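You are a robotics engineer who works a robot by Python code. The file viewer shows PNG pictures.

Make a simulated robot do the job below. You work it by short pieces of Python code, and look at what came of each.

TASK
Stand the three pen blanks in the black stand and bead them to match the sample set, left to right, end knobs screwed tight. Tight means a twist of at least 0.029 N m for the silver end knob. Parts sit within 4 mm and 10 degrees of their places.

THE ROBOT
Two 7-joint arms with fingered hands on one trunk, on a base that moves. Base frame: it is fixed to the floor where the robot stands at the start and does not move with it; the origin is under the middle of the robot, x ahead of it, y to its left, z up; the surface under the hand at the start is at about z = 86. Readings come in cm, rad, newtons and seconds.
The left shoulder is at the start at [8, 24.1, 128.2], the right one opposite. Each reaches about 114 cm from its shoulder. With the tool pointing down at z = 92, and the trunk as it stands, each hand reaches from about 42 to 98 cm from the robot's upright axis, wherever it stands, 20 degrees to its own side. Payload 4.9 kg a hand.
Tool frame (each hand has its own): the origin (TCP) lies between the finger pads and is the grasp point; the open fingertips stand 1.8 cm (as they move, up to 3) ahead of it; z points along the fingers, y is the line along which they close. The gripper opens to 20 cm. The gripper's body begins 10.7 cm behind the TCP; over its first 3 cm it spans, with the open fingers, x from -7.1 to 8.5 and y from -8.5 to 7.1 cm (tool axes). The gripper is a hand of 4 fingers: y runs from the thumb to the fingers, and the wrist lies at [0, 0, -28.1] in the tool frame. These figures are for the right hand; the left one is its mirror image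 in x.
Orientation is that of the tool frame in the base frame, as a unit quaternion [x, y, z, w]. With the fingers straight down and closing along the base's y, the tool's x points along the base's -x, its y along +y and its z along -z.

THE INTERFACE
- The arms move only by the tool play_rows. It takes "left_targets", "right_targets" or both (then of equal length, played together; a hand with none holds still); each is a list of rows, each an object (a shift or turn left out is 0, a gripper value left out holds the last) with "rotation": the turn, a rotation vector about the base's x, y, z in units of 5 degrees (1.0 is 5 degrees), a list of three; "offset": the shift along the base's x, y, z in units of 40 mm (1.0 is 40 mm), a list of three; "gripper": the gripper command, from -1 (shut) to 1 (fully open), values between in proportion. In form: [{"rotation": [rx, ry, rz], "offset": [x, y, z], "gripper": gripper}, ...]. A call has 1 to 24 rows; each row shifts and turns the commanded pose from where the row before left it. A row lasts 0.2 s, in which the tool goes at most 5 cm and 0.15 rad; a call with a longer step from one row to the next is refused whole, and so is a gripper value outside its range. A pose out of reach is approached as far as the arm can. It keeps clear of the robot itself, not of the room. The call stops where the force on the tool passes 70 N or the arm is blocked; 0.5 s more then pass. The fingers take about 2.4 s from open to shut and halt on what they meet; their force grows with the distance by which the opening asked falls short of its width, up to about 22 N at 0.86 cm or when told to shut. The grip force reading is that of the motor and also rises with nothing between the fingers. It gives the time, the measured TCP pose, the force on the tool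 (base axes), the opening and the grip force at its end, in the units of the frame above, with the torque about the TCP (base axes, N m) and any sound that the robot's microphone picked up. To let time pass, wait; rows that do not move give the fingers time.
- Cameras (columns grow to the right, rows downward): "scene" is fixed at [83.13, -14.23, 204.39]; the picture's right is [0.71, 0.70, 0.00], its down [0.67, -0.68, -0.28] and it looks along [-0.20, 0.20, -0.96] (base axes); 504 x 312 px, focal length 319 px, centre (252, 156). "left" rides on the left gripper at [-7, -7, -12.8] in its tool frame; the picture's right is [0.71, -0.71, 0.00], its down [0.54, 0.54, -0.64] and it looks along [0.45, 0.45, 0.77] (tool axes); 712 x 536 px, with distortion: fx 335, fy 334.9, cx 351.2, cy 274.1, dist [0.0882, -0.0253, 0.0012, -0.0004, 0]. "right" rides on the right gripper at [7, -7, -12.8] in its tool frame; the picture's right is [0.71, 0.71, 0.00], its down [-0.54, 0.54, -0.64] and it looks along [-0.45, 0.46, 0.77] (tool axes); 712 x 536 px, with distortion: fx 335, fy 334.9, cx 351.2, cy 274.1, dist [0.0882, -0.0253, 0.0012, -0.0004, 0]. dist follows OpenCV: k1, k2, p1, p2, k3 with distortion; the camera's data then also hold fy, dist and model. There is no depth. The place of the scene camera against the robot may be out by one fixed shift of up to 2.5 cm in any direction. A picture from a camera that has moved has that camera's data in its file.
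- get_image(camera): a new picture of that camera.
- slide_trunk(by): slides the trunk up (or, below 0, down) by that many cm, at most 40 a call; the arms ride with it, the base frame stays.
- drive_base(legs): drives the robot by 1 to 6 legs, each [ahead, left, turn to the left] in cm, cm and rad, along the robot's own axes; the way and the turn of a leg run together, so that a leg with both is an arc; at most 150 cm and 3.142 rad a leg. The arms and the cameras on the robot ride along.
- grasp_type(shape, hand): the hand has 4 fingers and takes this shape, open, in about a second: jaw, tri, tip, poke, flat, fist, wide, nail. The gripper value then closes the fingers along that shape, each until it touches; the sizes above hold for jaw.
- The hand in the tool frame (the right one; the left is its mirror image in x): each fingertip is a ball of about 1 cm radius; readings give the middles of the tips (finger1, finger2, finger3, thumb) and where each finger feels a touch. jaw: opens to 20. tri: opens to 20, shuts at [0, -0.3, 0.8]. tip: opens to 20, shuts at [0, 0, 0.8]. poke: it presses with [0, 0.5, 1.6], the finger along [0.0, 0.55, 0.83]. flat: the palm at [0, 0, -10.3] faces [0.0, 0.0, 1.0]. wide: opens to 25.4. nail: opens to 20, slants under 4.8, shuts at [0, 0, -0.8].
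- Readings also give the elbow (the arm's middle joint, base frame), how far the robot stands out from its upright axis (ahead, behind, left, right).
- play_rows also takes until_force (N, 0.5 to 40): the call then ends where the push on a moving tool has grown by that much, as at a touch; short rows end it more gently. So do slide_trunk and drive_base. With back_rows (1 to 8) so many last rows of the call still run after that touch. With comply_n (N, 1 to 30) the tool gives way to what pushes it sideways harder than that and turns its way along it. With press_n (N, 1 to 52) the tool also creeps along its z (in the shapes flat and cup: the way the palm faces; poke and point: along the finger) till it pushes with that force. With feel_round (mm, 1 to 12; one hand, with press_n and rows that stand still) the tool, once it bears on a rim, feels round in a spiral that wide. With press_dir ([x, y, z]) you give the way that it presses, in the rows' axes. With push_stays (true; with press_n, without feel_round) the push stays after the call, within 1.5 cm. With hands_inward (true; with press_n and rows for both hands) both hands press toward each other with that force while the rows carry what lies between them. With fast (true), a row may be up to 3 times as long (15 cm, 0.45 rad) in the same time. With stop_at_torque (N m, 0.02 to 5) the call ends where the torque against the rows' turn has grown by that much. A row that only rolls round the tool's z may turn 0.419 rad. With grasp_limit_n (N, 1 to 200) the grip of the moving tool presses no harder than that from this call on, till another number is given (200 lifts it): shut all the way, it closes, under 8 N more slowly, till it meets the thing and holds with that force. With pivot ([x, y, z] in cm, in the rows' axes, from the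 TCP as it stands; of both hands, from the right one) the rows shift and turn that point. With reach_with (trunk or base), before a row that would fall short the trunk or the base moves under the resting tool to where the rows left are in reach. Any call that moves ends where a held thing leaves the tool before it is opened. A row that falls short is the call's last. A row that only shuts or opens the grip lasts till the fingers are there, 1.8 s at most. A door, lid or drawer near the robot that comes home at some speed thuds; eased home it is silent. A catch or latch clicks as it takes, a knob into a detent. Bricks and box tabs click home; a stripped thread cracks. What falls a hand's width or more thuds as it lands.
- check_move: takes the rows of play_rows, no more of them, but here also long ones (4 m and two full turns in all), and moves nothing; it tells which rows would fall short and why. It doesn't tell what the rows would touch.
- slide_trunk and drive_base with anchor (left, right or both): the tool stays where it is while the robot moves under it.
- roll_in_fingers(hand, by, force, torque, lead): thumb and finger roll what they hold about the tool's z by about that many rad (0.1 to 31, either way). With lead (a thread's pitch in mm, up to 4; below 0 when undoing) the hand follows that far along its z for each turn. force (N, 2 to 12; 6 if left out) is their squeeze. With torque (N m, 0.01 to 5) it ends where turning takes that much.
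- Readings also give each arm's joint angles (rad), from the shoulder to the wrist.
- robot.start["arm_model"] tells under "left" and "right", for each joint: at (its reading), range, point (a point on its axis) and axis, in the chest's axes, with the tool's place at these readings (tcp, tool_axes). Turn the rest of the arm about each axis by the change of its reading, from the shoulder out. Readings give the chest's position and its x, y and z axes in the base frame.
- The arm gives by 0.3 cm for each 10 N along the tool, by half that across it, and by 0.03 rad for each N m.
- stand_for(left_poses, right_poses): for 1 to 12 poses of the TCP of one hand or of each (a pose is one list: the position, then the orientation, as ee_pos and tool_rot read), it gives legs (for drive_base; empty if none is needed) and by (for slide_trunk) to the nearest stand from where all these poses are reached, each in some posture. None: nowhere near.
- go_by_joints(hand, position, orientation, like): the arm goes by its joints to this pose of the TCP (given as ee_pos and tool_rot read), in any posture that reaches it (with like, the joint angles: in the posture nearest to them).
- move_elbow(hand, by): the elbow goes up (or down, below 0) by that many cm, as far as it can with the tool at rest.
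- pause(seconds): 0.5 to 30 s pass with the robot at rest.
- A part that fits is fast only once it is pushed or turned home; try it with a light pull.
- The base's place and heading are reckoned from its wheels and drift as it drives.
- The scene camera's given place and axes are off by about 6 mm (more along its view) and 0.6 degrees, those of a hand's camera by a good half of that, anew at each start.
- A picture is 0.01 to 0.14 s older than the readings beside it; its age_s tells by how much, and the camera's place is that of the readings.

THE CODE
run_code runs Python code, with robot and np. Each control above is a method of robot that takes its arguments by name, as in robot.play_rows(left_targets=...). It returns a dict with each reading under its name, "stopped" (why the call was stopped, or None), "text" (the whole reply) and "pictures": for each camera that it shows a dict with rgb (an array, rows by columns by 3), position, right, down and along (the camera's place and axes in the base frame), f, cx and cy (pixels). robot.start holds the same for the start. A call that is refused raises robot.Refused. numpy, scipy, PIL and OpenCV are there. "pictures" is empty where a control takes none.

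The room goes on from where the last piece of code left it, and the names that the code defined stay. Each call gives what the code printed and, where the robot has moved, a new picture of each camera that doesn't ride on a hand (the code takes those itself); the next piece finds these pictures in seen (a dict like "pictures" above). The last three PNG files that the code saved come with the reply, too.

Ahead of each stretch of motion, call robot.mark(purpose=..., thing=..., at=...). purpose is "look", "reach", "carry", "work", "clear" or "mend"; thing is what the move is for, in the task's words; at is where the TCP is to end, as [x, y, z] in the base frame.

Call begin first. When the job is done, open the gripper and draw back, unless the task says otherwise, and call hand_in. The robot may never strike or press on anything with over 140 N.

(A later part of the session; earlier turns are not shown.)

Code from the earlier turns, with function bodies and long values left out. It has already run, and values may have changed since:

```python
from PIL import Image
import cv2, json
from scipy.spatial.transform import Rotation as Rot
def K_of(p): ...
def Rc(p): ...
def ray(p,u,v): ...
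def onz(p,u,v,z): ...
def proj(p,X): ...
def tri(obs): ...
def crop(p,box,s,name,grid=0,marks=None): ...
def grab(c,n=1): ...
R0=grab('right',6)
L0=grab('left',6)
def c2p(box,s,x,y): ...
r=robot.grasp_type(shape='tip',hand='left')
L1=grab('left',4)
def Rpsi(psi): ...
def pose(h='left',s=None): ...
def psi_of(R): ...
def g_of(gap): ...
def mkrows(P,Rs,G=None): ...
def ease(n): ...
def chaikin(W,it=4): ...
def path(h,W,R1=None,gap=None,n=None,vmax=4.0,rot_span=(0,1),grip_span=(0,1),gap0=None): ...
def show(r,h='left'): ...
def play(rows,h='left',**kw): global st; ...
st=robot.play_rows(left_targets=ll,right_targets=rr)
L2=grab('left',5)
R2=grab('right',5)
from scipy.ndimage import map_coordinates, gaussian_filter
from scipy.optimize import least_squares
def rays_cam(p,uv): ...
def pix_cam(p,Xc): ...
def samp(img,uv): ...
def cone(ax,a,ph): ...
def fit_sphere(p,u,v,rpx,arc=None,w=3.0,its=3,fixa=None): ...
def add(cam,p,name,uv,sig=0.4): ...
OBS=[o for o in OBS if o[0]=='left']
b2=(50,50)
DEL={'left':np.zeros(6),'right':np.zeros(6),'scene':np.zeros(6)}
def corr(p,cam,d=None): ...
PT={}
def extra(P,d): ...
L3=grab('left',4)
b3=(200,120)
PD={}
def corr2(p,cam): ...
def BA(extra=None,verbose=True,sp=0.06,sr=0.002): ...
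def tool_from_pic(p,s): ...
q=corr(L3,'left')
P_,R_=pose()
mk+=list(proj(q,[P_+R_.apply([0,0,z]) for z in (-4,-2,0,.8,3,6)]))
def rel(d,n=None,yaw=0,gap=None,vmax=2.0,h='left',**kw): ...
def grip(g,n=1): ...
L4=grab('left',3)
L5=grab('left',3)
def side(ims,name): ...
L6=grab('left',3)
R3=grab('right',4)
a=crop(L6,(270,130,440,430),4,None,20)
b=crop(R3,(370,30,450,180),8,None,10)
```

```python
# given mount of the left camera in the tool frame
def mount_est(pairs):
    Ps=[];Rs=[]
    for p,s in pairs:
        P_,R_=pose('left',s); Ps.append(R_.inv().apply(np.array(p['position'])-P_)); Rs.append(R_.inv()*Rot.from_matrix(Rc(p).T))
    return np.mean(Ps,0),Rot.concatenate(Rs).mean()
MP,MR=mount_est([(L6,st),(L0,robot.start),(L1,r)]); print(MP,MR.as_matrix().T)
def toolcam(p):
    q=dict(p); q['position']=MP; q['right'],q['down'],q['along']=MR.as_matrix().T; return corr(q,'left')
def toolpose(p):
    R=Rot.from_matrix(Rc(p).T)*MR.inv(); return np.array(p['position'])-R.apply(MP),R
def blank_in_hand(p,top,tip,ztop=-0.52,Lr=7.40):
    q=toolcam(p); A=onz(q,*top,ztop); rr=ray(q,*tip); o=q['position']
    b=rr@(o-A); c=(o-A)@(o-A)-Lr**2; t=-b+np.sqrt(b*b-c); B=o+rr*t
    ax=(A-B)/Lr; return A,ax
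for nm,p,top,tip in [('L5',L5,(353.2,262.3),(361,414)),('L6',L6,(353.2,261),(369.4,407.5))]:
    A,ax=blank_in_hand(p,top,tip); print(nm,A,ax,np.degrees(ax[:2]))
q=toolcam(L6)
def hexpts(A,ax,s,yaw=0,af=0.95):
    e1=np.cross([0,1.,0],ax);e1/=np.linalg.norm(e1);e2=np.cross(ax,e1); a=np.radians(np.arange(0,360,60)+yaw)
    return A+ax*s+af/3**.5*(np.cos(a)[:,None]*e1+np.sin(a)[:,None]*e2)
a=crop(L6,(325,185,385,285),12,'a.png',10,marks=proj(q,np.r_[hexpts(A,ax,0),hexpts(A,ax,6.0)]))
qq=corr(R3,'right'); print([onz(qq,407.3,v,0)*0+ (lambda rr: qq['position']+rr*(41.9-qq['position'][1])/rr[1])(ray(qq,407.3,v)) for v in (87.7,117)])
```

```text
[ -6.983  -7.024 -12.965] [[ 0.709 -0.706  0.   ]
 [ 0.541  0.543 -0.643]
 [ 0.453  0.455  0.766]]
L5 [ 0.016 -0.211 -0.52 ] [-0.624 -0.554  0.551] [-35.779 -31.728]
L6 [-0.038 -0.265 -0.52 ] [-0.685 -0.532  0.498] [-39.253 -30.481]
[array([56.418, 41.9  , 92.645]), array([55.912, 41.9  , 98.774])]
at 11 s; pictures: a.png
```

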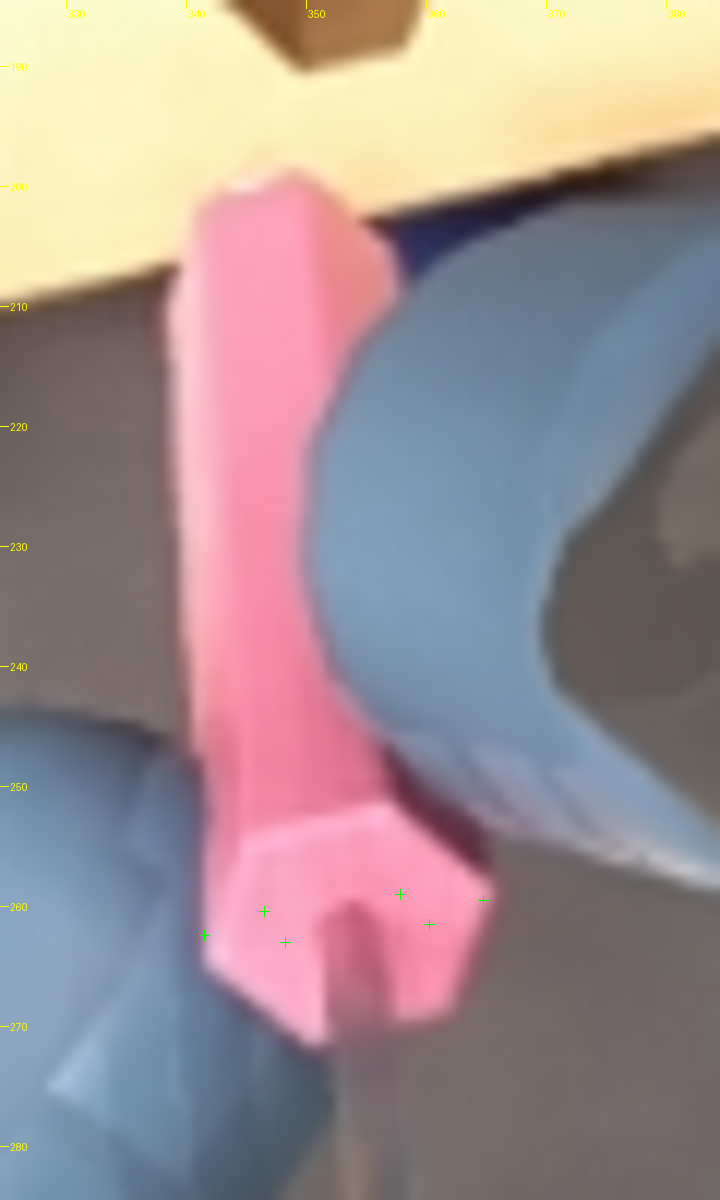

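```python
def grab(c,n=3):
    global st
    rs=[robot.get_image(camera=c) for i in range(n)]; ps=[x['pictures'][c] for x in rs]
    p=dict(ps[-1]); p['rgb']=np.clip(np.mean([q['rgb'].astype(float) for q in ps],0)+.5,0,255).astype(np.uint8)
    p['st']={k:v for k,v in rs[-1].items() if k!='pictures'}
    return p
x=robot.get_image(camera='left'); print(x.keys()); print(x['text']); print(x['pictures']['left']['position'],L6['position'],st['left_ee_pos'])
def blank_in_hand(p,top,tip,ztop=-0.52,Lr=7.40):
    q=toolcam(p); A=onz(q,*top,ztop); B=onz(q,*tip,ztop-Lr)
    ax=(A-B)/np.linalg.norm(A-B); return A,ax
for nm,p,top,tip in [('L5',L5,(353.2,262.3),(361,414)),('L6',L6,(353.2,261),(369.4,407.5))]:
    A,ax=blank_in_hand(p,top,tip); print(nm,A,ax,np.degrees(ax[:2]))
a=crop(L6,(325,185,385,285),12,'a.png',10,marks=proj(q,np.r_[hexpts(A,ax,0),hexpts(A,ax,6.0)]))
```

```text
dict_keys(['stopped', 'text', 'taken', 'pictures'])
taken
[ 46.36  42.96 111.27] [ 46.36  42.96 111.27] [56.26, 41.87, 98.28]
L5 [ 0.016 -0.211 -0.52 ] [0.004 0.034 0.999] [0.212 1.97 ]
L6 [-0.038 -0.265 -0.52 ] [0.008 0.083 0.997] [0.479 4.763]
at 11 s; pictures: a.png
```

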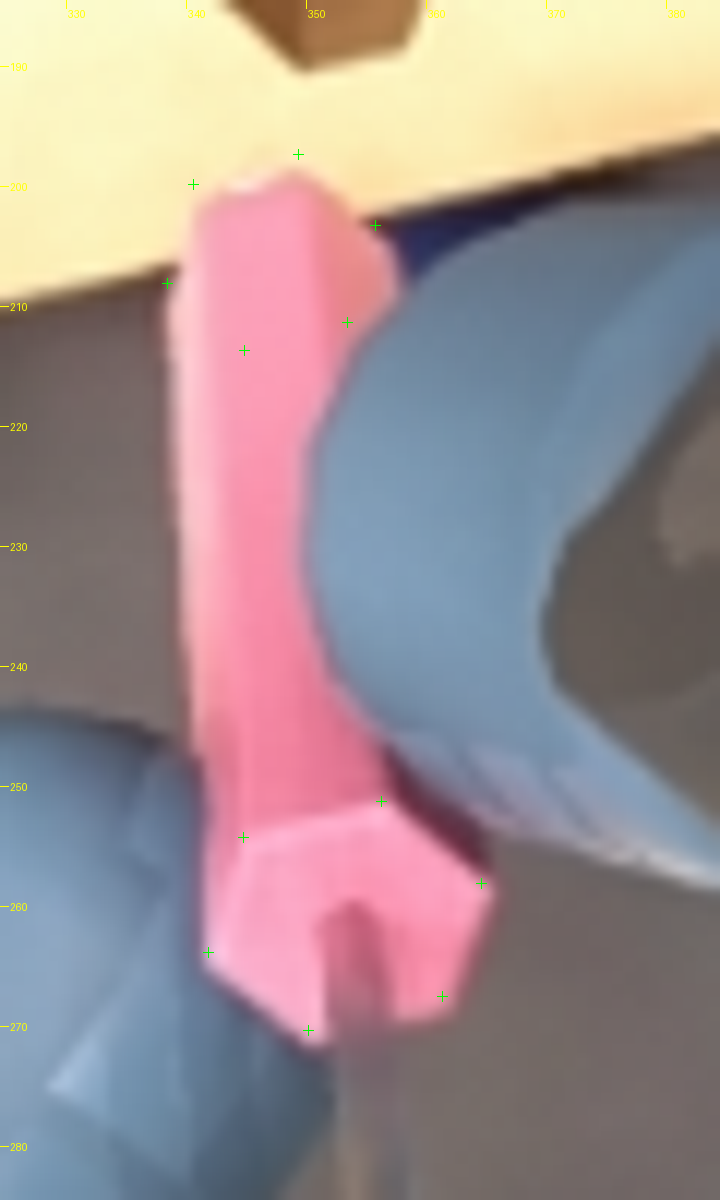

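```python
def grab(c,n=3):
    ps=[robot.get_image(camera=c)['pictures'][c] for i in range(n)]
    p=dict(ps[-1]); p['rgb']=np.clip(np.mean([q['rgb'].astype(float) for q in ps],0)+.5,0,255).astype(np.uint8)
    p['st']={k:v for k,v in st.items() if k!='pictures'}
    return p
def blob(p,uv,kind,rad=12):
    # centroid of a coloured blob near uv
    u,v=int(round(uv[0])),int(round(uv[1])); I=p['rgb'][v-rad:v+rad+1,u-rad:u+rad+1].astype(float)
    ring=np.concatenate([I[0],I[-1],I[:,0],I[:,-1]]); bg=np.median(ring,0)
    if kind=='bright': d=I.mean(2)-bg.mean(); m=np.clip(d/ (0.5*np.percentile(d,80))-0.5,0,1)
    else:
        ch=lambda X:(X+8)/(X+8).sum(-1,keepdims=True)
        d=np.linalg.norm(ch(I)-ch(bg),axis=2); m=np.clip(d/(0.5*np.percentile(d,80))-0.5,0,1)
    from scipy.ndimage import grey_closing,binary_fill_holes,label
    lab,n=label(m>0.5); k=np.argmax(np.bincount(lab.ravel())[1:])+1; core=binary_fill_holes(lab==k)
    near=cv2.dilate(core.astype(np.uint8),np.ones((3,3)))>0; inner=cv2.erode(core.astype(np.uint8),np.ones((3,3)))>0
    m=np.where(inner,1,m*near); yy,xx=np.mgrid[-rad:rad+1,-rad:rad+1]
    return np.array([u+(m*xx).sum()/m.sum(),v+(m*yy).sum()/m.sum()])
def corner(p,uv,w=4):
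    g=cv2.cvtColor(p['rgb'],cv2.COLOR_RGB2GRAY).astype(np.float32)
    return cv2.cornerSubPix(g,np.array([[uv]],np.float32),(w,w),(-1,-1),(3,40,0.001))[0,0].astype(float)
def pnp(p,cam,X,uv,sp=0.1,sr=0.002,sig=0.3):
    X=np.array(X);uv=np.array(uv); q0=corr(p,cam); S=np.r_[[sp]*3,[sr]*3]
    s=least_squares(lambda d:np.r_[((np.atleast_2d(proj(corr(q0,cam,d),X))-uv)/sig).ravel(),d/S],np.zeros(6),loss='soft_l1',x_scale=S)
    return corr(q0,cam,s.x),s.fun[:-6].reshape(-1,2)*sig
for nm,p,ee in [('L3',L3,[56.06,41.89,96.55]),('L4',L4,[56.2,41.97,93.03]),('L5',L5,[56.21,41.98,93.04]),('L6',L6,[56.26,41.87,98.28])]:
    q=corr(p,'left'); X=[];uv=[]
    for k,kind in [('teal','c'),('red','c'),('white2','bright'),('knobB','bright')]:
        X.append(PT[k]);uv.append(blob(p,proj(q,PT[k]),kind,14))
    for k in ['trayNL']:
        X.append(PT[k]);uv.append(corner(p,proj(q,PT[k])))
    q2,e=pnp(p,'left',X,uv,sp=0.3)
    print(nm,'given',q['position'],'seen',q2['position'],'given-ee',q['position']-ee,'seen-ee',q2['position']-ee,'axis',p['along'],np.abs(e).max())
```

```text
L3 given [ 46.348  42.899 109.313] seen [ 46.389  42.99  109.31 ] given-ee [-9.712  1.009 12.763] seen-ee [-9.671  1.1   12.76 ] axis [ 0.637 -0.074 -0.767] 1.3308736482360928
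L4 given [ 46.408  43.099 105.903] seen [ 46.533  43.02  105.892] given-ee [-9.792  1.129 12.873] seen-ee [-9.667  1.05  12.862] axis [ 0.637 -0.072 -0.767] 2.198207692291703
L5 given [ 46.408  43.099 105.913] seen [ 46.521  43.007 105.915] given-ee [-9.802  1.119 12.873] seen-ee [-9.689  1.027 12.875] axis [ 0.637 -0.072 -0.767] 2.2455182107731275
L6 given [ 46.469  42.929 111.163] seen [ 46.472  42.899 111.079] given-ee [-9.791  1.059 12.883] seen-ee [-9.788  1.029 12.799] axis [ 0.638 -0.073 -0.767] 0.8366916607869257
at 11 s; pictures: none, as the robot has not moved
```

```python
def align(ax):
    c=np.cross(ax,[0,0,1.]); return Rot.from_rotvec(c/ max(np.linalg.norm(c),1e-9)*np.arcsin(np.linalg.norm(c)))
Rt=Rpsi(-135.9)*align(ax)
bot=A+ax*5.9
tgt=np.array([*PT['s3'][:2],PT['s3'][2]+1.8])-Rt.apply(bot); print(tgt)
rows=path('left',[[56.8,41.5,108.5],[61,8,108.5],tgt],Rt,vmax=4.6)
print(len(rows),robot.check_move(left_targets=rows)['text'])
play(rows); print(st['left_fingertips'])
L7=grab('left'); R4=grab('right',5)
crop(L7,(0,0,712,536),2,'b.png',50)
a=crop(L7,(300,150,420,430),5,None,20); b=crop(R4,(350,20,440,195),8,None,10); side([a,b],'a.png')
```

```text
[61.621 -3.811 97.435]
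18 every row is in reach
left fingertips at the last pose, as now bent (base frame): [[52.5, -12.6, 97.2], [62.5, -4.5, 96.7], [69.9, 4.3, 96.6], [60.7, -2.7, 96.7]]
t=15.9 left pos [61.85 -3.79 97.11] psi -136.06 z [-0.06   0.058 -0.997] F [0.6, -0.3, 0.9] T [0.06, 0.01, 0.0] gap 1.87 gf 10.2 stopped=None
    ['left_touch: [-, [0.02, 0.36, 0.43], -, [-0.03, -0.69, 0.52]]', "left joints allow a turn about the tool's z of: [3.491, -2.443]"]
[[-12.82, -0.01, 0.08], [0.03, 1.14, 0.44], [11.47, -0.11, 0.55], [-0.02, -1.28, 0.58]]
at 16 s; pictures: scene, b.png, a.png
```

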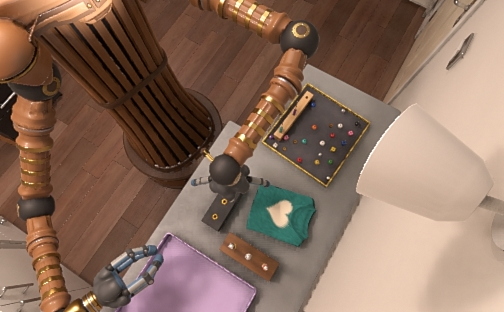

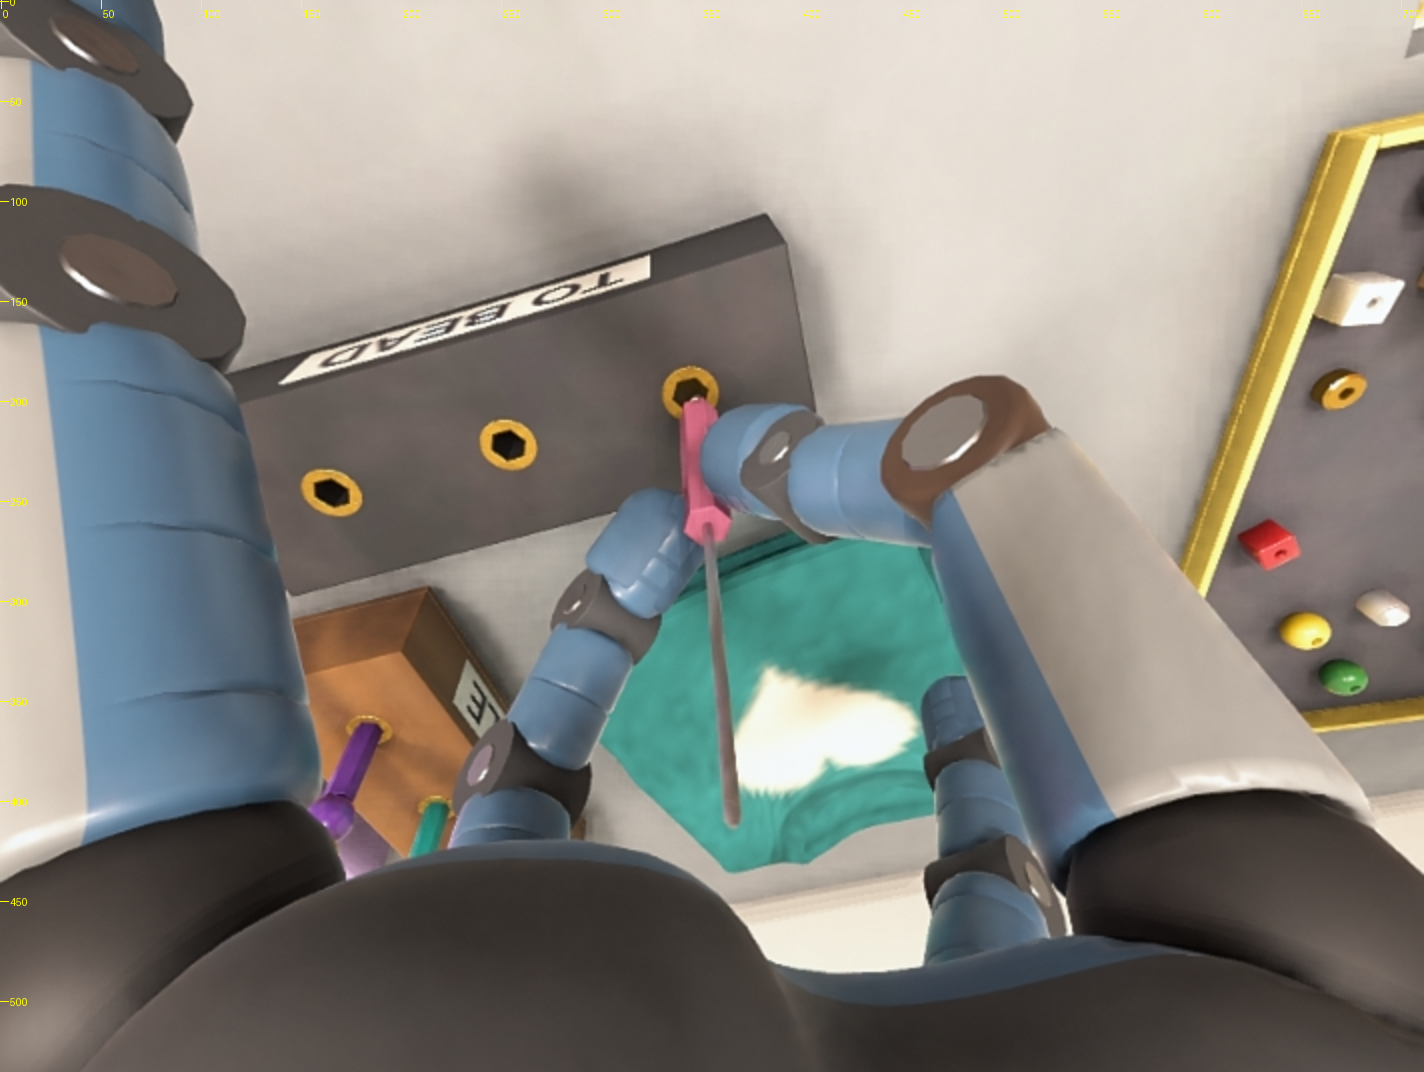

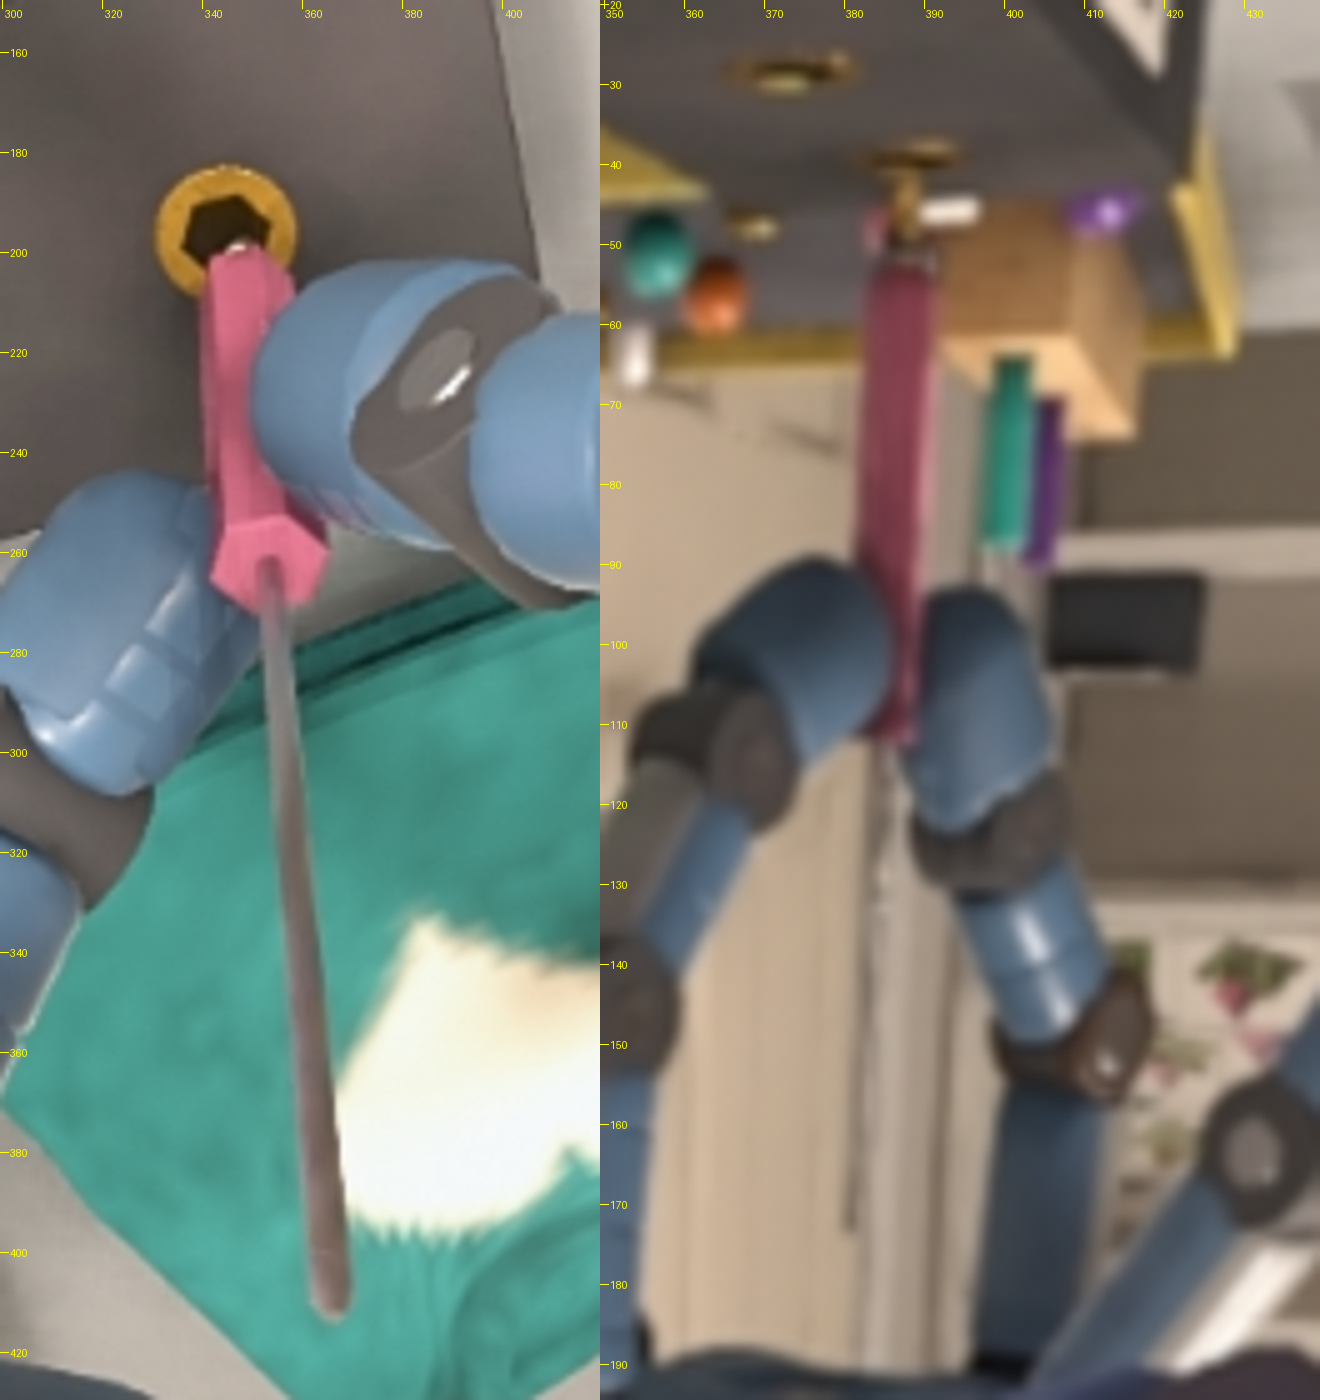

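```python
def edge_search(img,uv,nrm,w=2.5,feat=None,sign=0,sm=0.5):
    t=np.arange(-w-1,w+1.01,0.1); S=uv[:,None,:]+t[None,:,None]*nrm[:,None,:]
    I=samp(img,S)
    if feat is None: g=np.linalg.norm(gaussian_filter(I,(0,sm*10,0),order=(0,1,0),mode='nearest'),axis=2)
    else:
        g=gaussian_filter(feat(I),(0,sm*10),order=(0,1),mode='nearest'); g=g*sign if sign else np.abs(g)
    k=g[:,10:-10].argmax(1)+10; return uv+t[k][:,None]*nrm,g[np.arange(len(k)),k]*10
goldf=lambda I:I[...,0]-I[...,2]
def fit_ring(p,q,C,r0=0.9,feat=goldf,w=4,arc=None,fixr=False):
    img=p['rgb'].astype(float); C=np.array(C,float); ph=np.radians(np.arange(0,360,5.)) if arc is None else np.radians(np.arange(arc[0],arc[1],4.))
    D=np.c_[np.cos(ph),np.sin(ph),0*ph]
    for it in range(3):
        uv=proj(q,C+r0*D); n=proj(q,C+(r0+.05)*D)-uv; tg=proj(q,C+r0*np.c_[np.cos(ph+.01),np.sin(ph+.01),0*ph])-uv
        nn=np.c_[tg[:,1],-tg[:,0]];nn/=np.linalg.norm(nn,axis=1)[:,None];nn*=np.sign((nn*n).sum(1))[:,None]
        E,g=edge_search(img,uv,nn,w if it==0 else 1.5,feat,-1); ok=g>0.5*np.percentile(g,75)
        s=least_squares(lambda x:((proj(q,np.r_[x[:2],C[2]]+(r0 if fixr else x[2])*D)-E)*nn).sum(1)[ok],[C[0],C[1],r0],loss='cauchy',f_scale=0.25)
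        C[:2]=s.x[:2]; r0=r0 if fixr else s.x[2]
    return proj(q,C),C,r0,np.median(np.abs(s.fun)),ok.sum()
q=corr(L7,'left')
for k,uv in {'s1':(165.5,246),'s2':(254,222),'s3':(344.5,196.5)}.items():
    o=fit_ring(L7,q,onz(q,*uv,PT['s2'][2])); print(k,o,PT[k]); add('left',L7,k,o[0],0.15)
q=corr(R0,'right')
OBS=[o for o in OBS if not(o[1] is R0 and o[2] in('s1','s2','s3'))]
for k in ['s1','s2','s3']:
    o=fit_ring(R0,q,PT[k]); print(k,o); add('right',R0,k,o[0],0.15)
q=corr(L7,'left')
for k,uv in {'yellow':(652.3,315.3),'green':(671.5,338.7),'knobA':(691.5,304),'rcube':(634.5,272),'gold1':(669.5,194.7),'wcube':(680,149)}.items(): print(k,proj(q,PT[k]),uv); add('left',L7,k,uv,0.6)
BA(extra,verbose=['s1','s2','s3','yellow','wcube','gold1','pinktop','purpletop','tealtop'])
crop(L7,(325,178,375,280),12,'a.png',10); crop(R4,(372,30,402,120),14,'b.png',10)
```

```text
s1 (array([165.582, 246.164]), array([ 64.561, -15.907,  90.276]), np.float64(0.9045653154598853), np.float64(0.08334157737623062), np.int64(72)) [ 64.482 -15.721  90.277]
s2 (array([253.846, 222.287]), array([63.027, -9.881, 90.276]), np.float64(0.904138382164516), np.float64(0.09723026026808901), np.int64(72)) [62.961 -9.689 90.276]
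s3 (array([344.778, 196.73 ]), array([61.483, -3.856, 90.276]), np.float64(0.9024591414164397), np.float64(0.08567510103479609), np.int64(55)) [61.443 -3.676 90.276]
s1 (array([320.448,  19.947]), array([ 64.504, -15.713,  90.277]), np.float64(0.908475218824242), np.float64(0.08791057154034987), np.int64(72))
s2 (array([373.05 ,  59.461]), array([62.991, -9.7  , 90.276]), np.float64(0.9118381975314535), np.float64(0.008979395442038123), np.int64(72))
s3 (array([419.426,  93.595]), array([61.478, -3.69 , 90.276]), np.float64(0.9168047368856199), np.float64(0.007863843758617909), np.int64(72))
yellow [651.929 315.884] (652.3, 315.3)
green [671.261 338.515] (671.5, 338.7)
knobA [691.659 304.354] (691.5, 304)
rcube [635.731 272.88 ] (634.5, 272)
gold1 [670.075 195.531] (669.5, 194.7)
wcube [680.568 149.995] (680, 149)
 pic left [ 46.23  39.74 118.35] [ 0.019 -0.068 -0.014] [ 0.013 -0.007 -0.034]
 pic right [ 60.34 -15.29 132.68] [ 0.006 -0.024  0.001] [ 0.008 -0.013 -0.026]
 pic left [ 56.25  39.63 130.43] [-0.003  0.011 -0.003] [-0.041  0.01   0.018]
 pic right [ 61.26 -51.52  97.68] [-0.011  0.004  0.004] [-0.012 -0.024  0.035]
 pic left [ 46.24  42.93 109.42] [-0.015  0.043  0.022] [-0.034 -0.014  0.07 ]
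 pic left [ 52.55  -4.49 110.62] [ 0.012  0.019 -0.009] [ 0.007  0.006 -0.044]
left [ 0.026 -0.01   0.234] [-0.016  0.163  0.105] +- [0.065 0.134 0.127] [0.145 0.119 0.11 ]
right [-0.359 -0.199 -0.146] [-0.032  0.139  0.067] +- [0.153 0.193 0.17 ] [0.126 0.149 0.128]
scene [-0.728 -0.169  0.083] [ 0.29  -0.264 -0.157] +- [0.865 0.856 0.432] [0.408 0.408 0.156]
rms 0.3893196328788813
yellow [76.684 25.526 87.202] [0.108 0.09  0.171] [(0.1, -0.2), (-0.1, -0.1), (0.1, -0.0), (0.0, -0.0), (-0.2, 0.1)]
gold1 [64.237 20.805 86.817] [0.085 0.081 0.169] [(0.0, 0.0), (0.0, -0.0), (-0.0, 0.0), (-0.0, -0.0)]
wcube [60.716 19.308 87.146] [0.089 0.151 0.22 ] [(0.2, 0.1), (0.0, 0.1), (-0.1, 0.0)]
tealtop [58.671 24.081 93.441] [0.091 0.087 0.177] [(-0.1, 0.4), (0.6, -0.2), (0.7, -0.2)]
pinktop [56.217 41.916 93.448] [0.083 0.067 0.179] [(0.0, 0.1), (-0.2, -0.7), (-0.0, -0.1)]
s1 [ 64.53  -15.883  90.206] [0.104 0.114 0.136] [(0.1, -0.1), (0.0, 0.0), (-0.0, -0.0), (-0.0, 0.0)]
s2 [63.013 -9.857 90.204] [0.096 0.097 0.137] [(-0.1, 0.1), (0.0, -0.0), (0.0, -0.0), (-0.0, 0.0)]
s3 [61.491 -3.833 90.2  ] [0.089 0.084 0.138] [(-0.0, 0.1), (0.0, -0.1), (0.0, 0.0), (0.0, -0.1)]
purpletop [57.456 33.038 93.564] [0.111 0.097 0.231] [(0.2, 0.2), (-0.1, -0.2)]
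at 16 s; pictures: a.png, b.png
```

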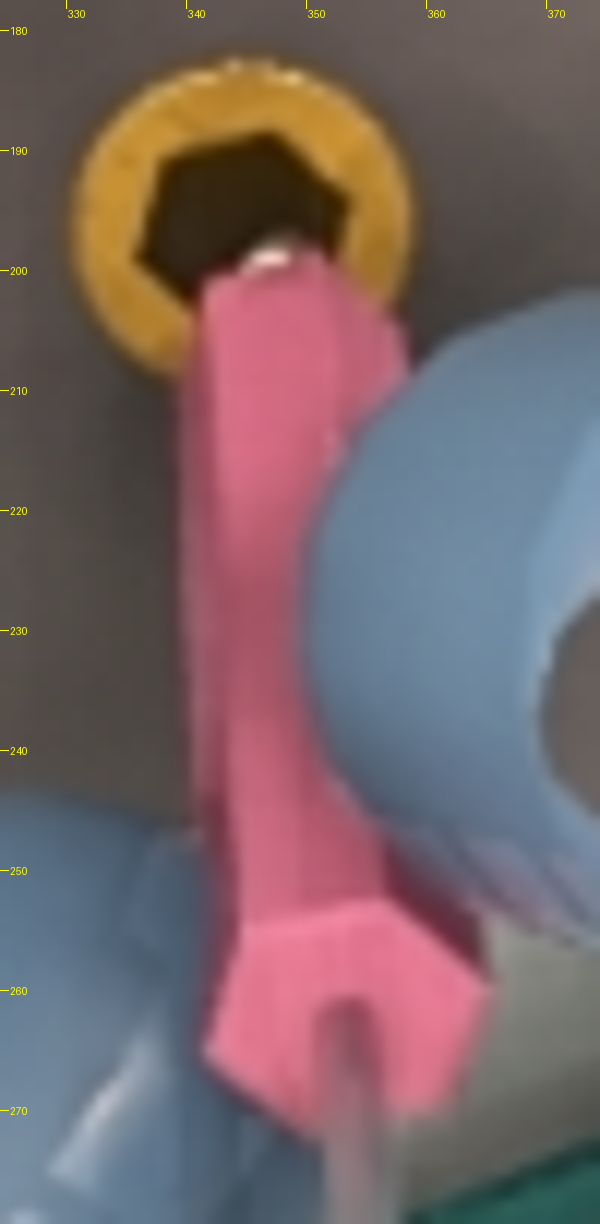

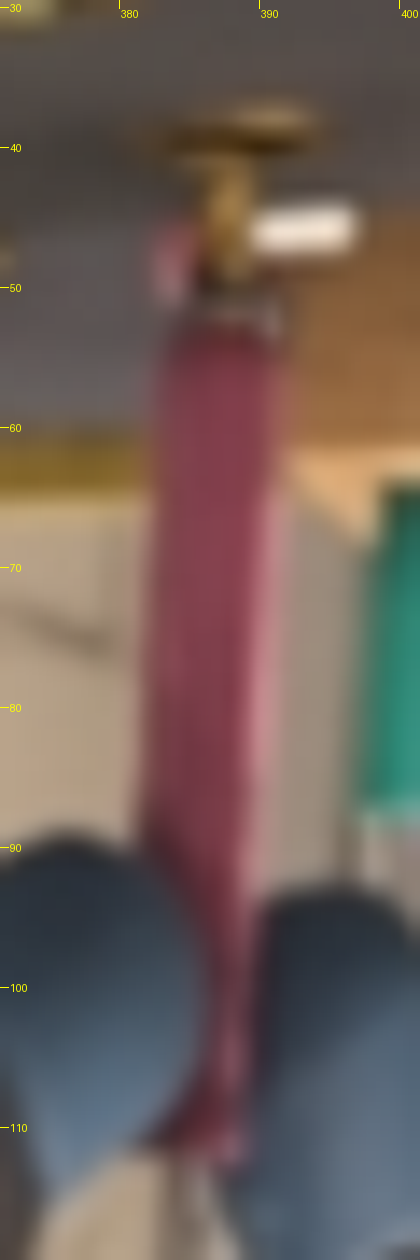

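```python
def hexw(A,ax,s,yaw,af):
    e1=np.array([np.cos(yaw),np.sin(yaw),0]);e1=e1-ax*(e1@ax);e1/=np.linalg.norm(e1);e2=np.cross([0,0,1.],e1);e2=e2-ax*(e2@ax)-e1*(e2@e1);e2/=np.linalg.norm(e2)
    a=np.radians(np.arange(0,360,60)); return A+ax*s+af/3**.5*(np.cos(a)[:,None]*e1+np.sin(a)[:,None]*e2)
qL=corr2(L7,'left'); qR=corr2(R2,'right')
top=np.array([c2p((325,178),12,*xy) for xy in [(242,925),(385,897),(490,990),(440,1108),(310,1140),(203,1050)]])
botv=np.array([c2p((325,178),12,*xy) for xy in [(205,288),(320,252),(405,335)]])
def near(P,Q): return np.concatenate([P[np.linalg.norm(P-x,axis=1).argmin()]-x for x in Q])
def f(x):
    A=x[:3];ax=np.r_[x[3:5],-1];ax/=np.linalg.norm(ax)
    return np.r_[near(proj(qL,hexw(A,ax,0,x[5],x[6])),top)/.4,near(proj(qL,hexw(A,ax,x[7],x[5],x[6])),botv)/.5,(proj(qL,A-ax*x[8])-[366.0,409.7])/.6,
       (proj(qR,A+ax*x[7])-[387.3,53.5])/[.3,.8],(proj(qR,A)-[384.9,112.2])/[.6,.5],(x[8]-7.42)/.08]
s=least_squares(f,[61.6,-3.8,97.6,0,0,np.radians(104),1.0,5.9,7.42]); x=s.x
print(x,np.degrees(x[3:6]),s.fun, np.sqrt(np.diag(np.linalg.inv(s.jac.T@s.jac))))
ax=np.r_[x[3:5],-1];ax/=np.linalg.norm(ax); Bc=x[:3]+ax*x[7]; print('bottom',Bc,'socket',PT['s3'])
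hv=np.array([onz(qL,*c2p((325,178),12,*xy),PT['s3'][2]) for xy in [(162,160),(270,130),(352,197),(134,255)]])-PT['s3']; print(np.linalg.norm(hv,axis=1)*3**.5,np.degrees(np.arctan2(hv[:,1],hv[:,0])))
for k,uv in {'ring':(205.3,4),'barrel top':(211,58),'knob top':(229,164),'knob bot':(225.5,146)}.items():
    rr=ray(qR,*uv); print(k,qR['position']+rr*(-17.95-qR['position'][1])/rr[1])
```

```text
[61.57  -3.763 97.523  0.004  0.016  1.785  1.006  5.959  7.446] [  0.205   0.901 102.274] [-0.144  1.263  0.817  0.149  0.146 -0.614  1.167 -0.627 -1.413 -0.767 -0.461  0.35   0.529 -0.983  0.147  0.425 -0.862 -0.52  -0.101 -0.065 -1.243  1.099
 -0.632  0.469  0.323] [0.035 0.007 0.049 0.007 0.002 0.013 0.014 0.077 0.029]
bottom [61.592 -3.669 91.564] socket [61.491 -3.833 90.2  ]
[1.015 0.994 1.047 1.037] [-134.867  164.097  105.763  -79.644]
ring [ 76.292 -17.95   90.029]
barrel top [ 76.579 -17.95   93.57 ]
knob top [ 76.56  -17.95  102.094]
knob bot [ 76.613 -17.95  100.47 ]
at 16 s; pictures: none, as the robot has not moved
```

```python
def move_pt(Bc,Bt,dR,n=3,gap=None):
    p,R=pose(); return path('left',[np.array(Bt)+dR.apply(p-np.array(Bc))],dR*R,n=n,gap=gap)
c=np.cross(ax,[0,0,-1.]); dR=Rot.from_euler('z',1.8,degrees=True)*Rot.from_rotvec(c)
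Bt=PT['s3']+[0,0,0.35]
play(move_pt(Bc,Bt,dR,n=3),until_force=3)
L8=grab('left'); R5=grab('right',5)
a=crop(L8,(325,178,375,280),12,None,10); b=crop(R5,(372,30,402,120),14,None,10); side([a,b],'a.png')
```

```text
t=16.9 left pos [61.59 -3.9  96.14] psi -134.35 z [-0.064  0.034 -0.997] F [-0.1, 0.5, -0.2] T [0.01, 0.0, 0.0] gap 1.6 gf 9.9 stopped=None
    ['left_touch: [-, [-0.04, 0.37, 0.49], -, [0.01, -0.6, 0.48]]', "left joints allow a turn about the tool's z of: [3.491, -2.443]"]
at 17 s; pictures: scene, a.png
```

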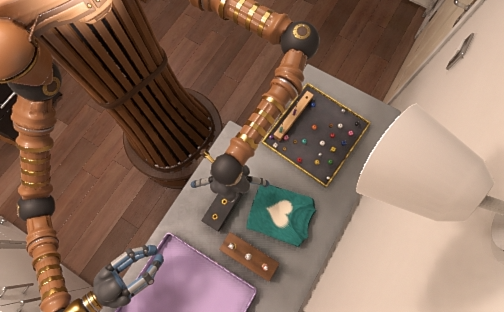

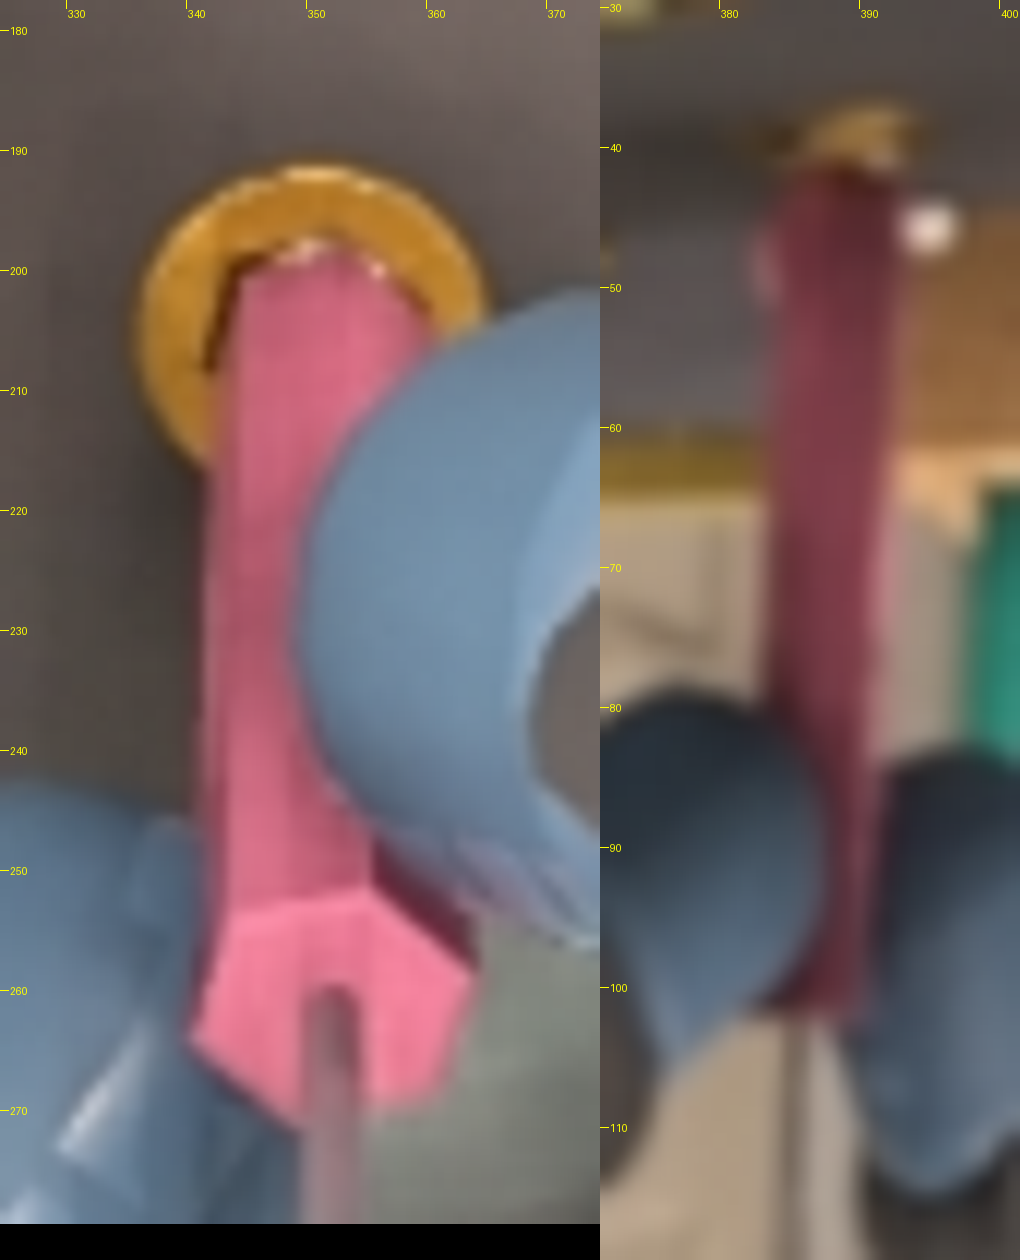

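```python
robot.mark(purpose='carry',thing='pink pen blank',at=[61.6,-3.95,93.3])
rows=[{'offset':[0.0,-0.07/4,-0.1/4]}]+[{'offset':[0,0,-0.25/4]}]*3+[{'offset':[0,0,-0.4/4]}]*6
play(rows,until_force=4)
print(st['left_fingertips'])
L9=grab('left'); R6=grab('right',5)
a=crop(L9,(315,190,385,290),10,None,10); b=crop(R6,(362,25,412,150),9,None,10); side([a,b],'a.png')
```

```text
t=19.7 left pos [61.58 -3.8  93.33] psi -134.46 z [-0.064  0.034 -0.997] F [1.1, 1.3, 0.5] T [-0.03, 0.04, 0.0] gap 1.6 gf 9.8 stopped=stopped in row 10 (left hand): the force on the tool changed by as much as was asked; the commanded pose now lies on the row's line, as far along as the tool got
    ['left_touch: [-, [-0.06, 0.38, 0.59], -, [-0.01, -0.61, 0.47]]', "left joints allow a turn about the tool's z of: [3.491, -2.269]", "stopped in row 10 (left hand): the force on the tool changed by as much as was asked; the commanded pose now lies on the row's line, as far along as the tool got"]
[[-12.82, -0.01, 0.08], [0.01, 1.21, 0.49], [11.47, -0.11, 0.55], [0.04, -1.37, 0.61]]
at 20 s; pictures: scene, a.png
```

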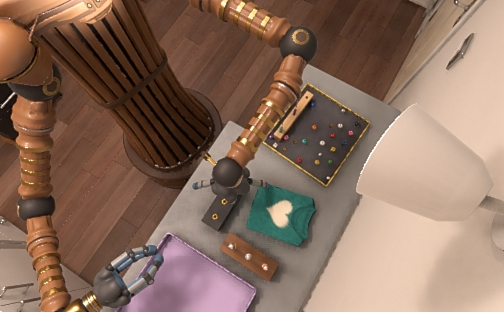

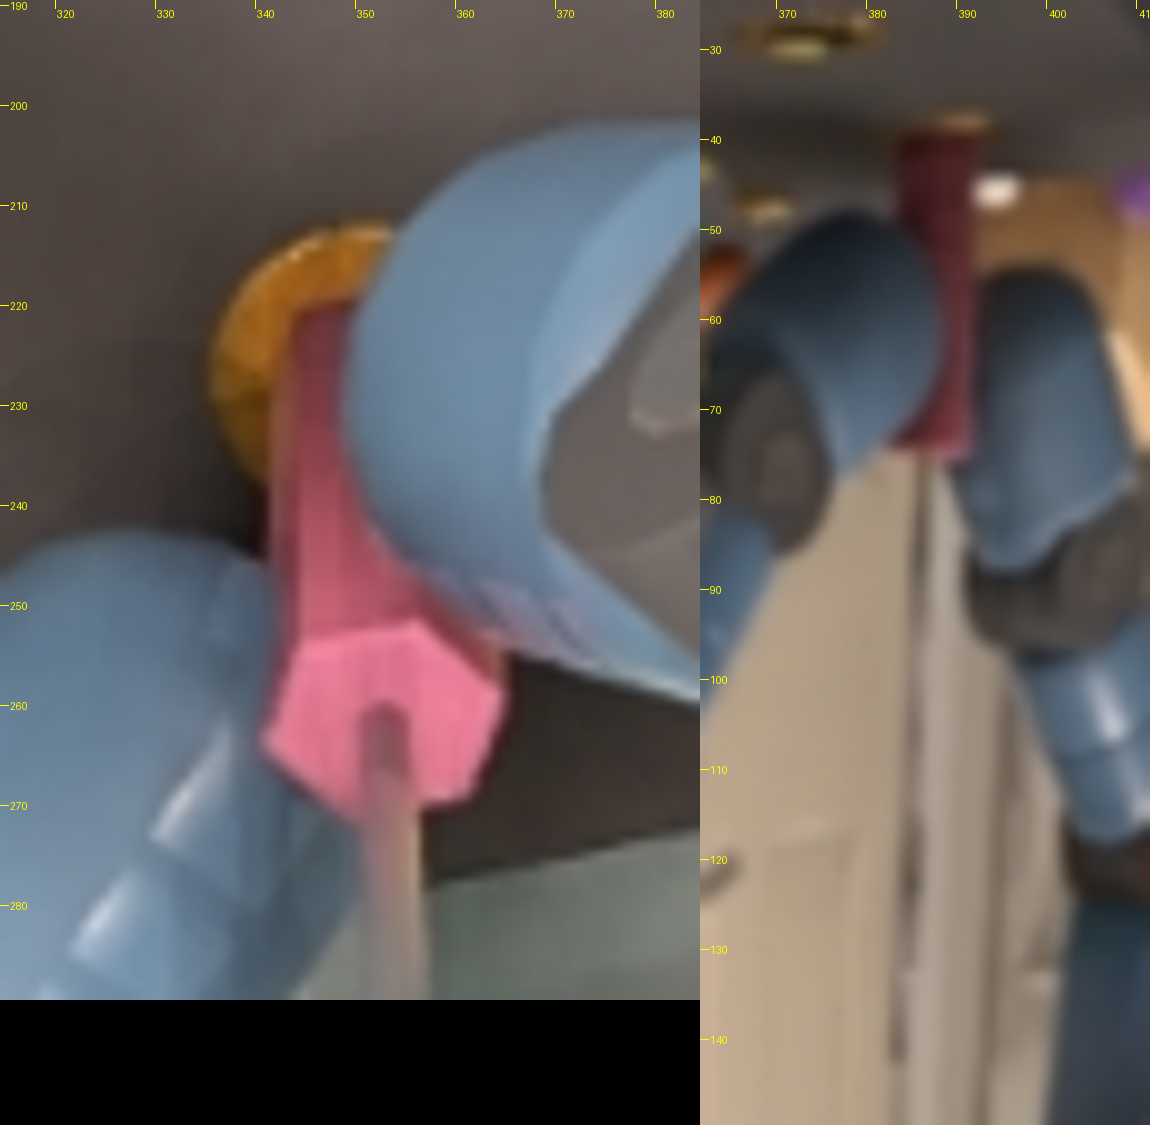

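```python
robot.mark(purpose='work',thing='pink pen blank',at=[61.6,-3.8,93.2])
play([{'offset':[0,0,0]}]*3,press_n=7,press_dir=[0,0,-1])
R7=grab('right',5); L10=grab('left')
def ony(q,u,v,y):
    rr=ray(q,u,v); return q['position']+rr*(y-q['position'][1])/rr[1]
print(ony(qR,387,75.2,-3.83))
a=crop(R6,(372,30,402,90),14,None,10); b=crop(R7,(372,30,402,90),14,None,10); c=crop(R2,(190,0,240,70),12,None,10); side([a,b,c],'a.png')
```

```text
t=20.4 left pos [61.62 -3.84 93.17] psi -134.46 z [-0.064  0.034 -0.997] F [0.6, 0.6, 5.9] T [0.03, 0.02, -0.03] gap 1.55 gf 10.6 stopped=None
    ['left_mean force: [0.39, 1.17, 4.23]', 'left_touch: [-, [0.03, 0.37, 0.47], -, [0.02, -0.55, 0.52]]', 'right_mean force: [-0.11, -0.28, -0.14]', "left joints allow a turn about the tool's z of: [3.491, -2.269]"]
[61.472 -3.83  93.612]
at 20 s; pictures: scene, a.png
```

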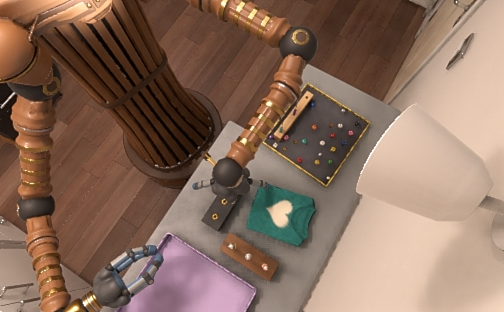

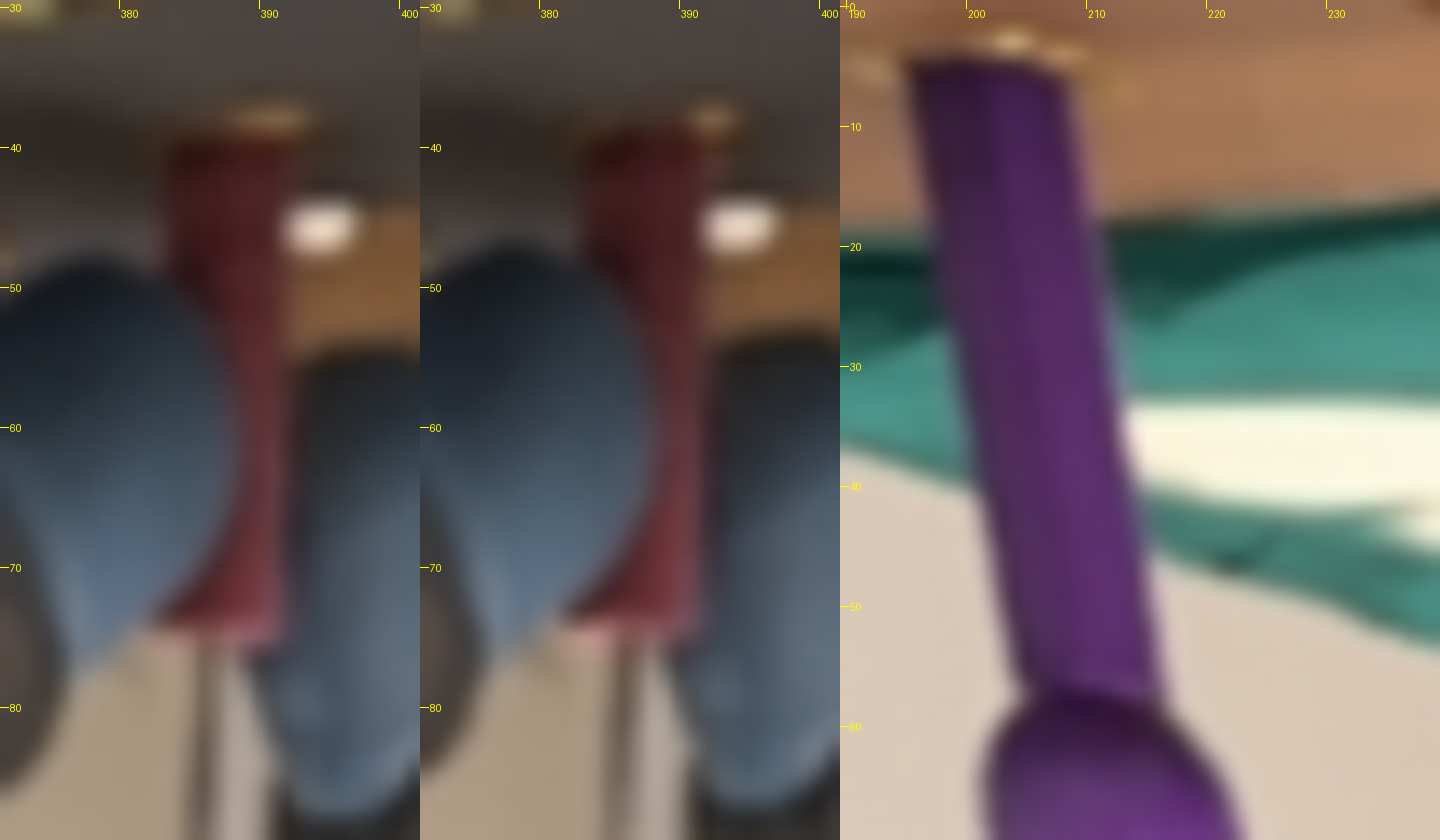

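```python
def chaikin(W,it=4,rad=3.0):
    W=[np.array(w,float) for w in W]
    if len(W)<3: return np.array(W)
    out=[W[0]]
    for i in range(1,len(W)-1):
        a,b,c=W[i-1],W[i],W[i+1]
        la=np.linalg.norm(b-a);lc=np.linalg.norm(c-b)
        lim=lambda d,l: rad if abs(d[2])>0.8*l else 2*rad
        ra=min(la*(0.5 if i>1 else 0.6),lim(b-a,la));rc=min(lc*(0.5 if i<len(W)-2 else 0.6),lim(c-b,lc))
        p0=b+(a-b)/la*ra;p2=b+(c-b)/lc*rc
        for t in np.linspace(0,1,12): out.append((1-t)**2*p0+2*t*(1-t)*b+t*t*p2)
    out.append(W[-1]); return np.array(out)
robot.mark(purpose='clear',thing='pink pen blank',at=[61.6,-3.8,106.5])
play(grip(g_of(3.0))); print(st['left_fingertips'])
L11=grab('left')
robot.mark(purpose='reach',thing='teal pen blank',at=[58.67,24.08,93.2])
p,R=pose()
rows=path('left',[[p[0],p[1],106.5],[58.67,24.08,106.5],[58.67,24.08,96.5]],-141.6,vmax=4.0,rot_span=(0.25,0.75))
print(len(rows)); play(rows); print(st['left_fingertips'])
L12=grab('left'); R8=grab('right',5)
q=corr(L12,'left')
crop(L12,(0,0,712,536),2,'b.png',50); crop(L12,(240,150,460,360),6,'a.png',20,marks=proj(q,[PT['tealtop'],PT['tealtop']+[0,0,7.44],PT['rackNR']]))
```

```text
t=22.8 left pos [61.69 -3.88 93.27] psi -134.46 z [-0.067  0.035 -0.997] F [0.2, 0.2, -0.2] T [0.04, -0.01, 0.0] gap 2.9 gf 0.0 stopped=None
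    ['left_mean force: [-0.12, 0.02, 0.54]', 'right_mean force: [-0.01, -0.11, 0.02]', "left joints allow a turn about the tool's z of: [3.491, -2.269]"]
[[-14.46, 0.01, -1.15], [-0.02, 2.35, 0.85], [14.29, -0.07, -0.96], [-0.03, -2.52, 0.78]]
17
t=26.6 left pos [58.68 24.06 96.19] psi -141.36 z [-0.003  0.001 -1.   ] F [-0.1, 0.3, -0.6] T [-0.01, 0.02, -0.01] gap 2.9 gf 0.1 stopped=None
    ["left joints allow a turn about the tool's z of: [3.142, -2.793]"]
[[-14.59, 0.01, -1.29], [-0.02, 2.35, 0.85], [14.62, 0.03, -1.29], [-0.03, -2.52, 0.78]]
at 27 s; pictures: scene, b.png, a.png
```

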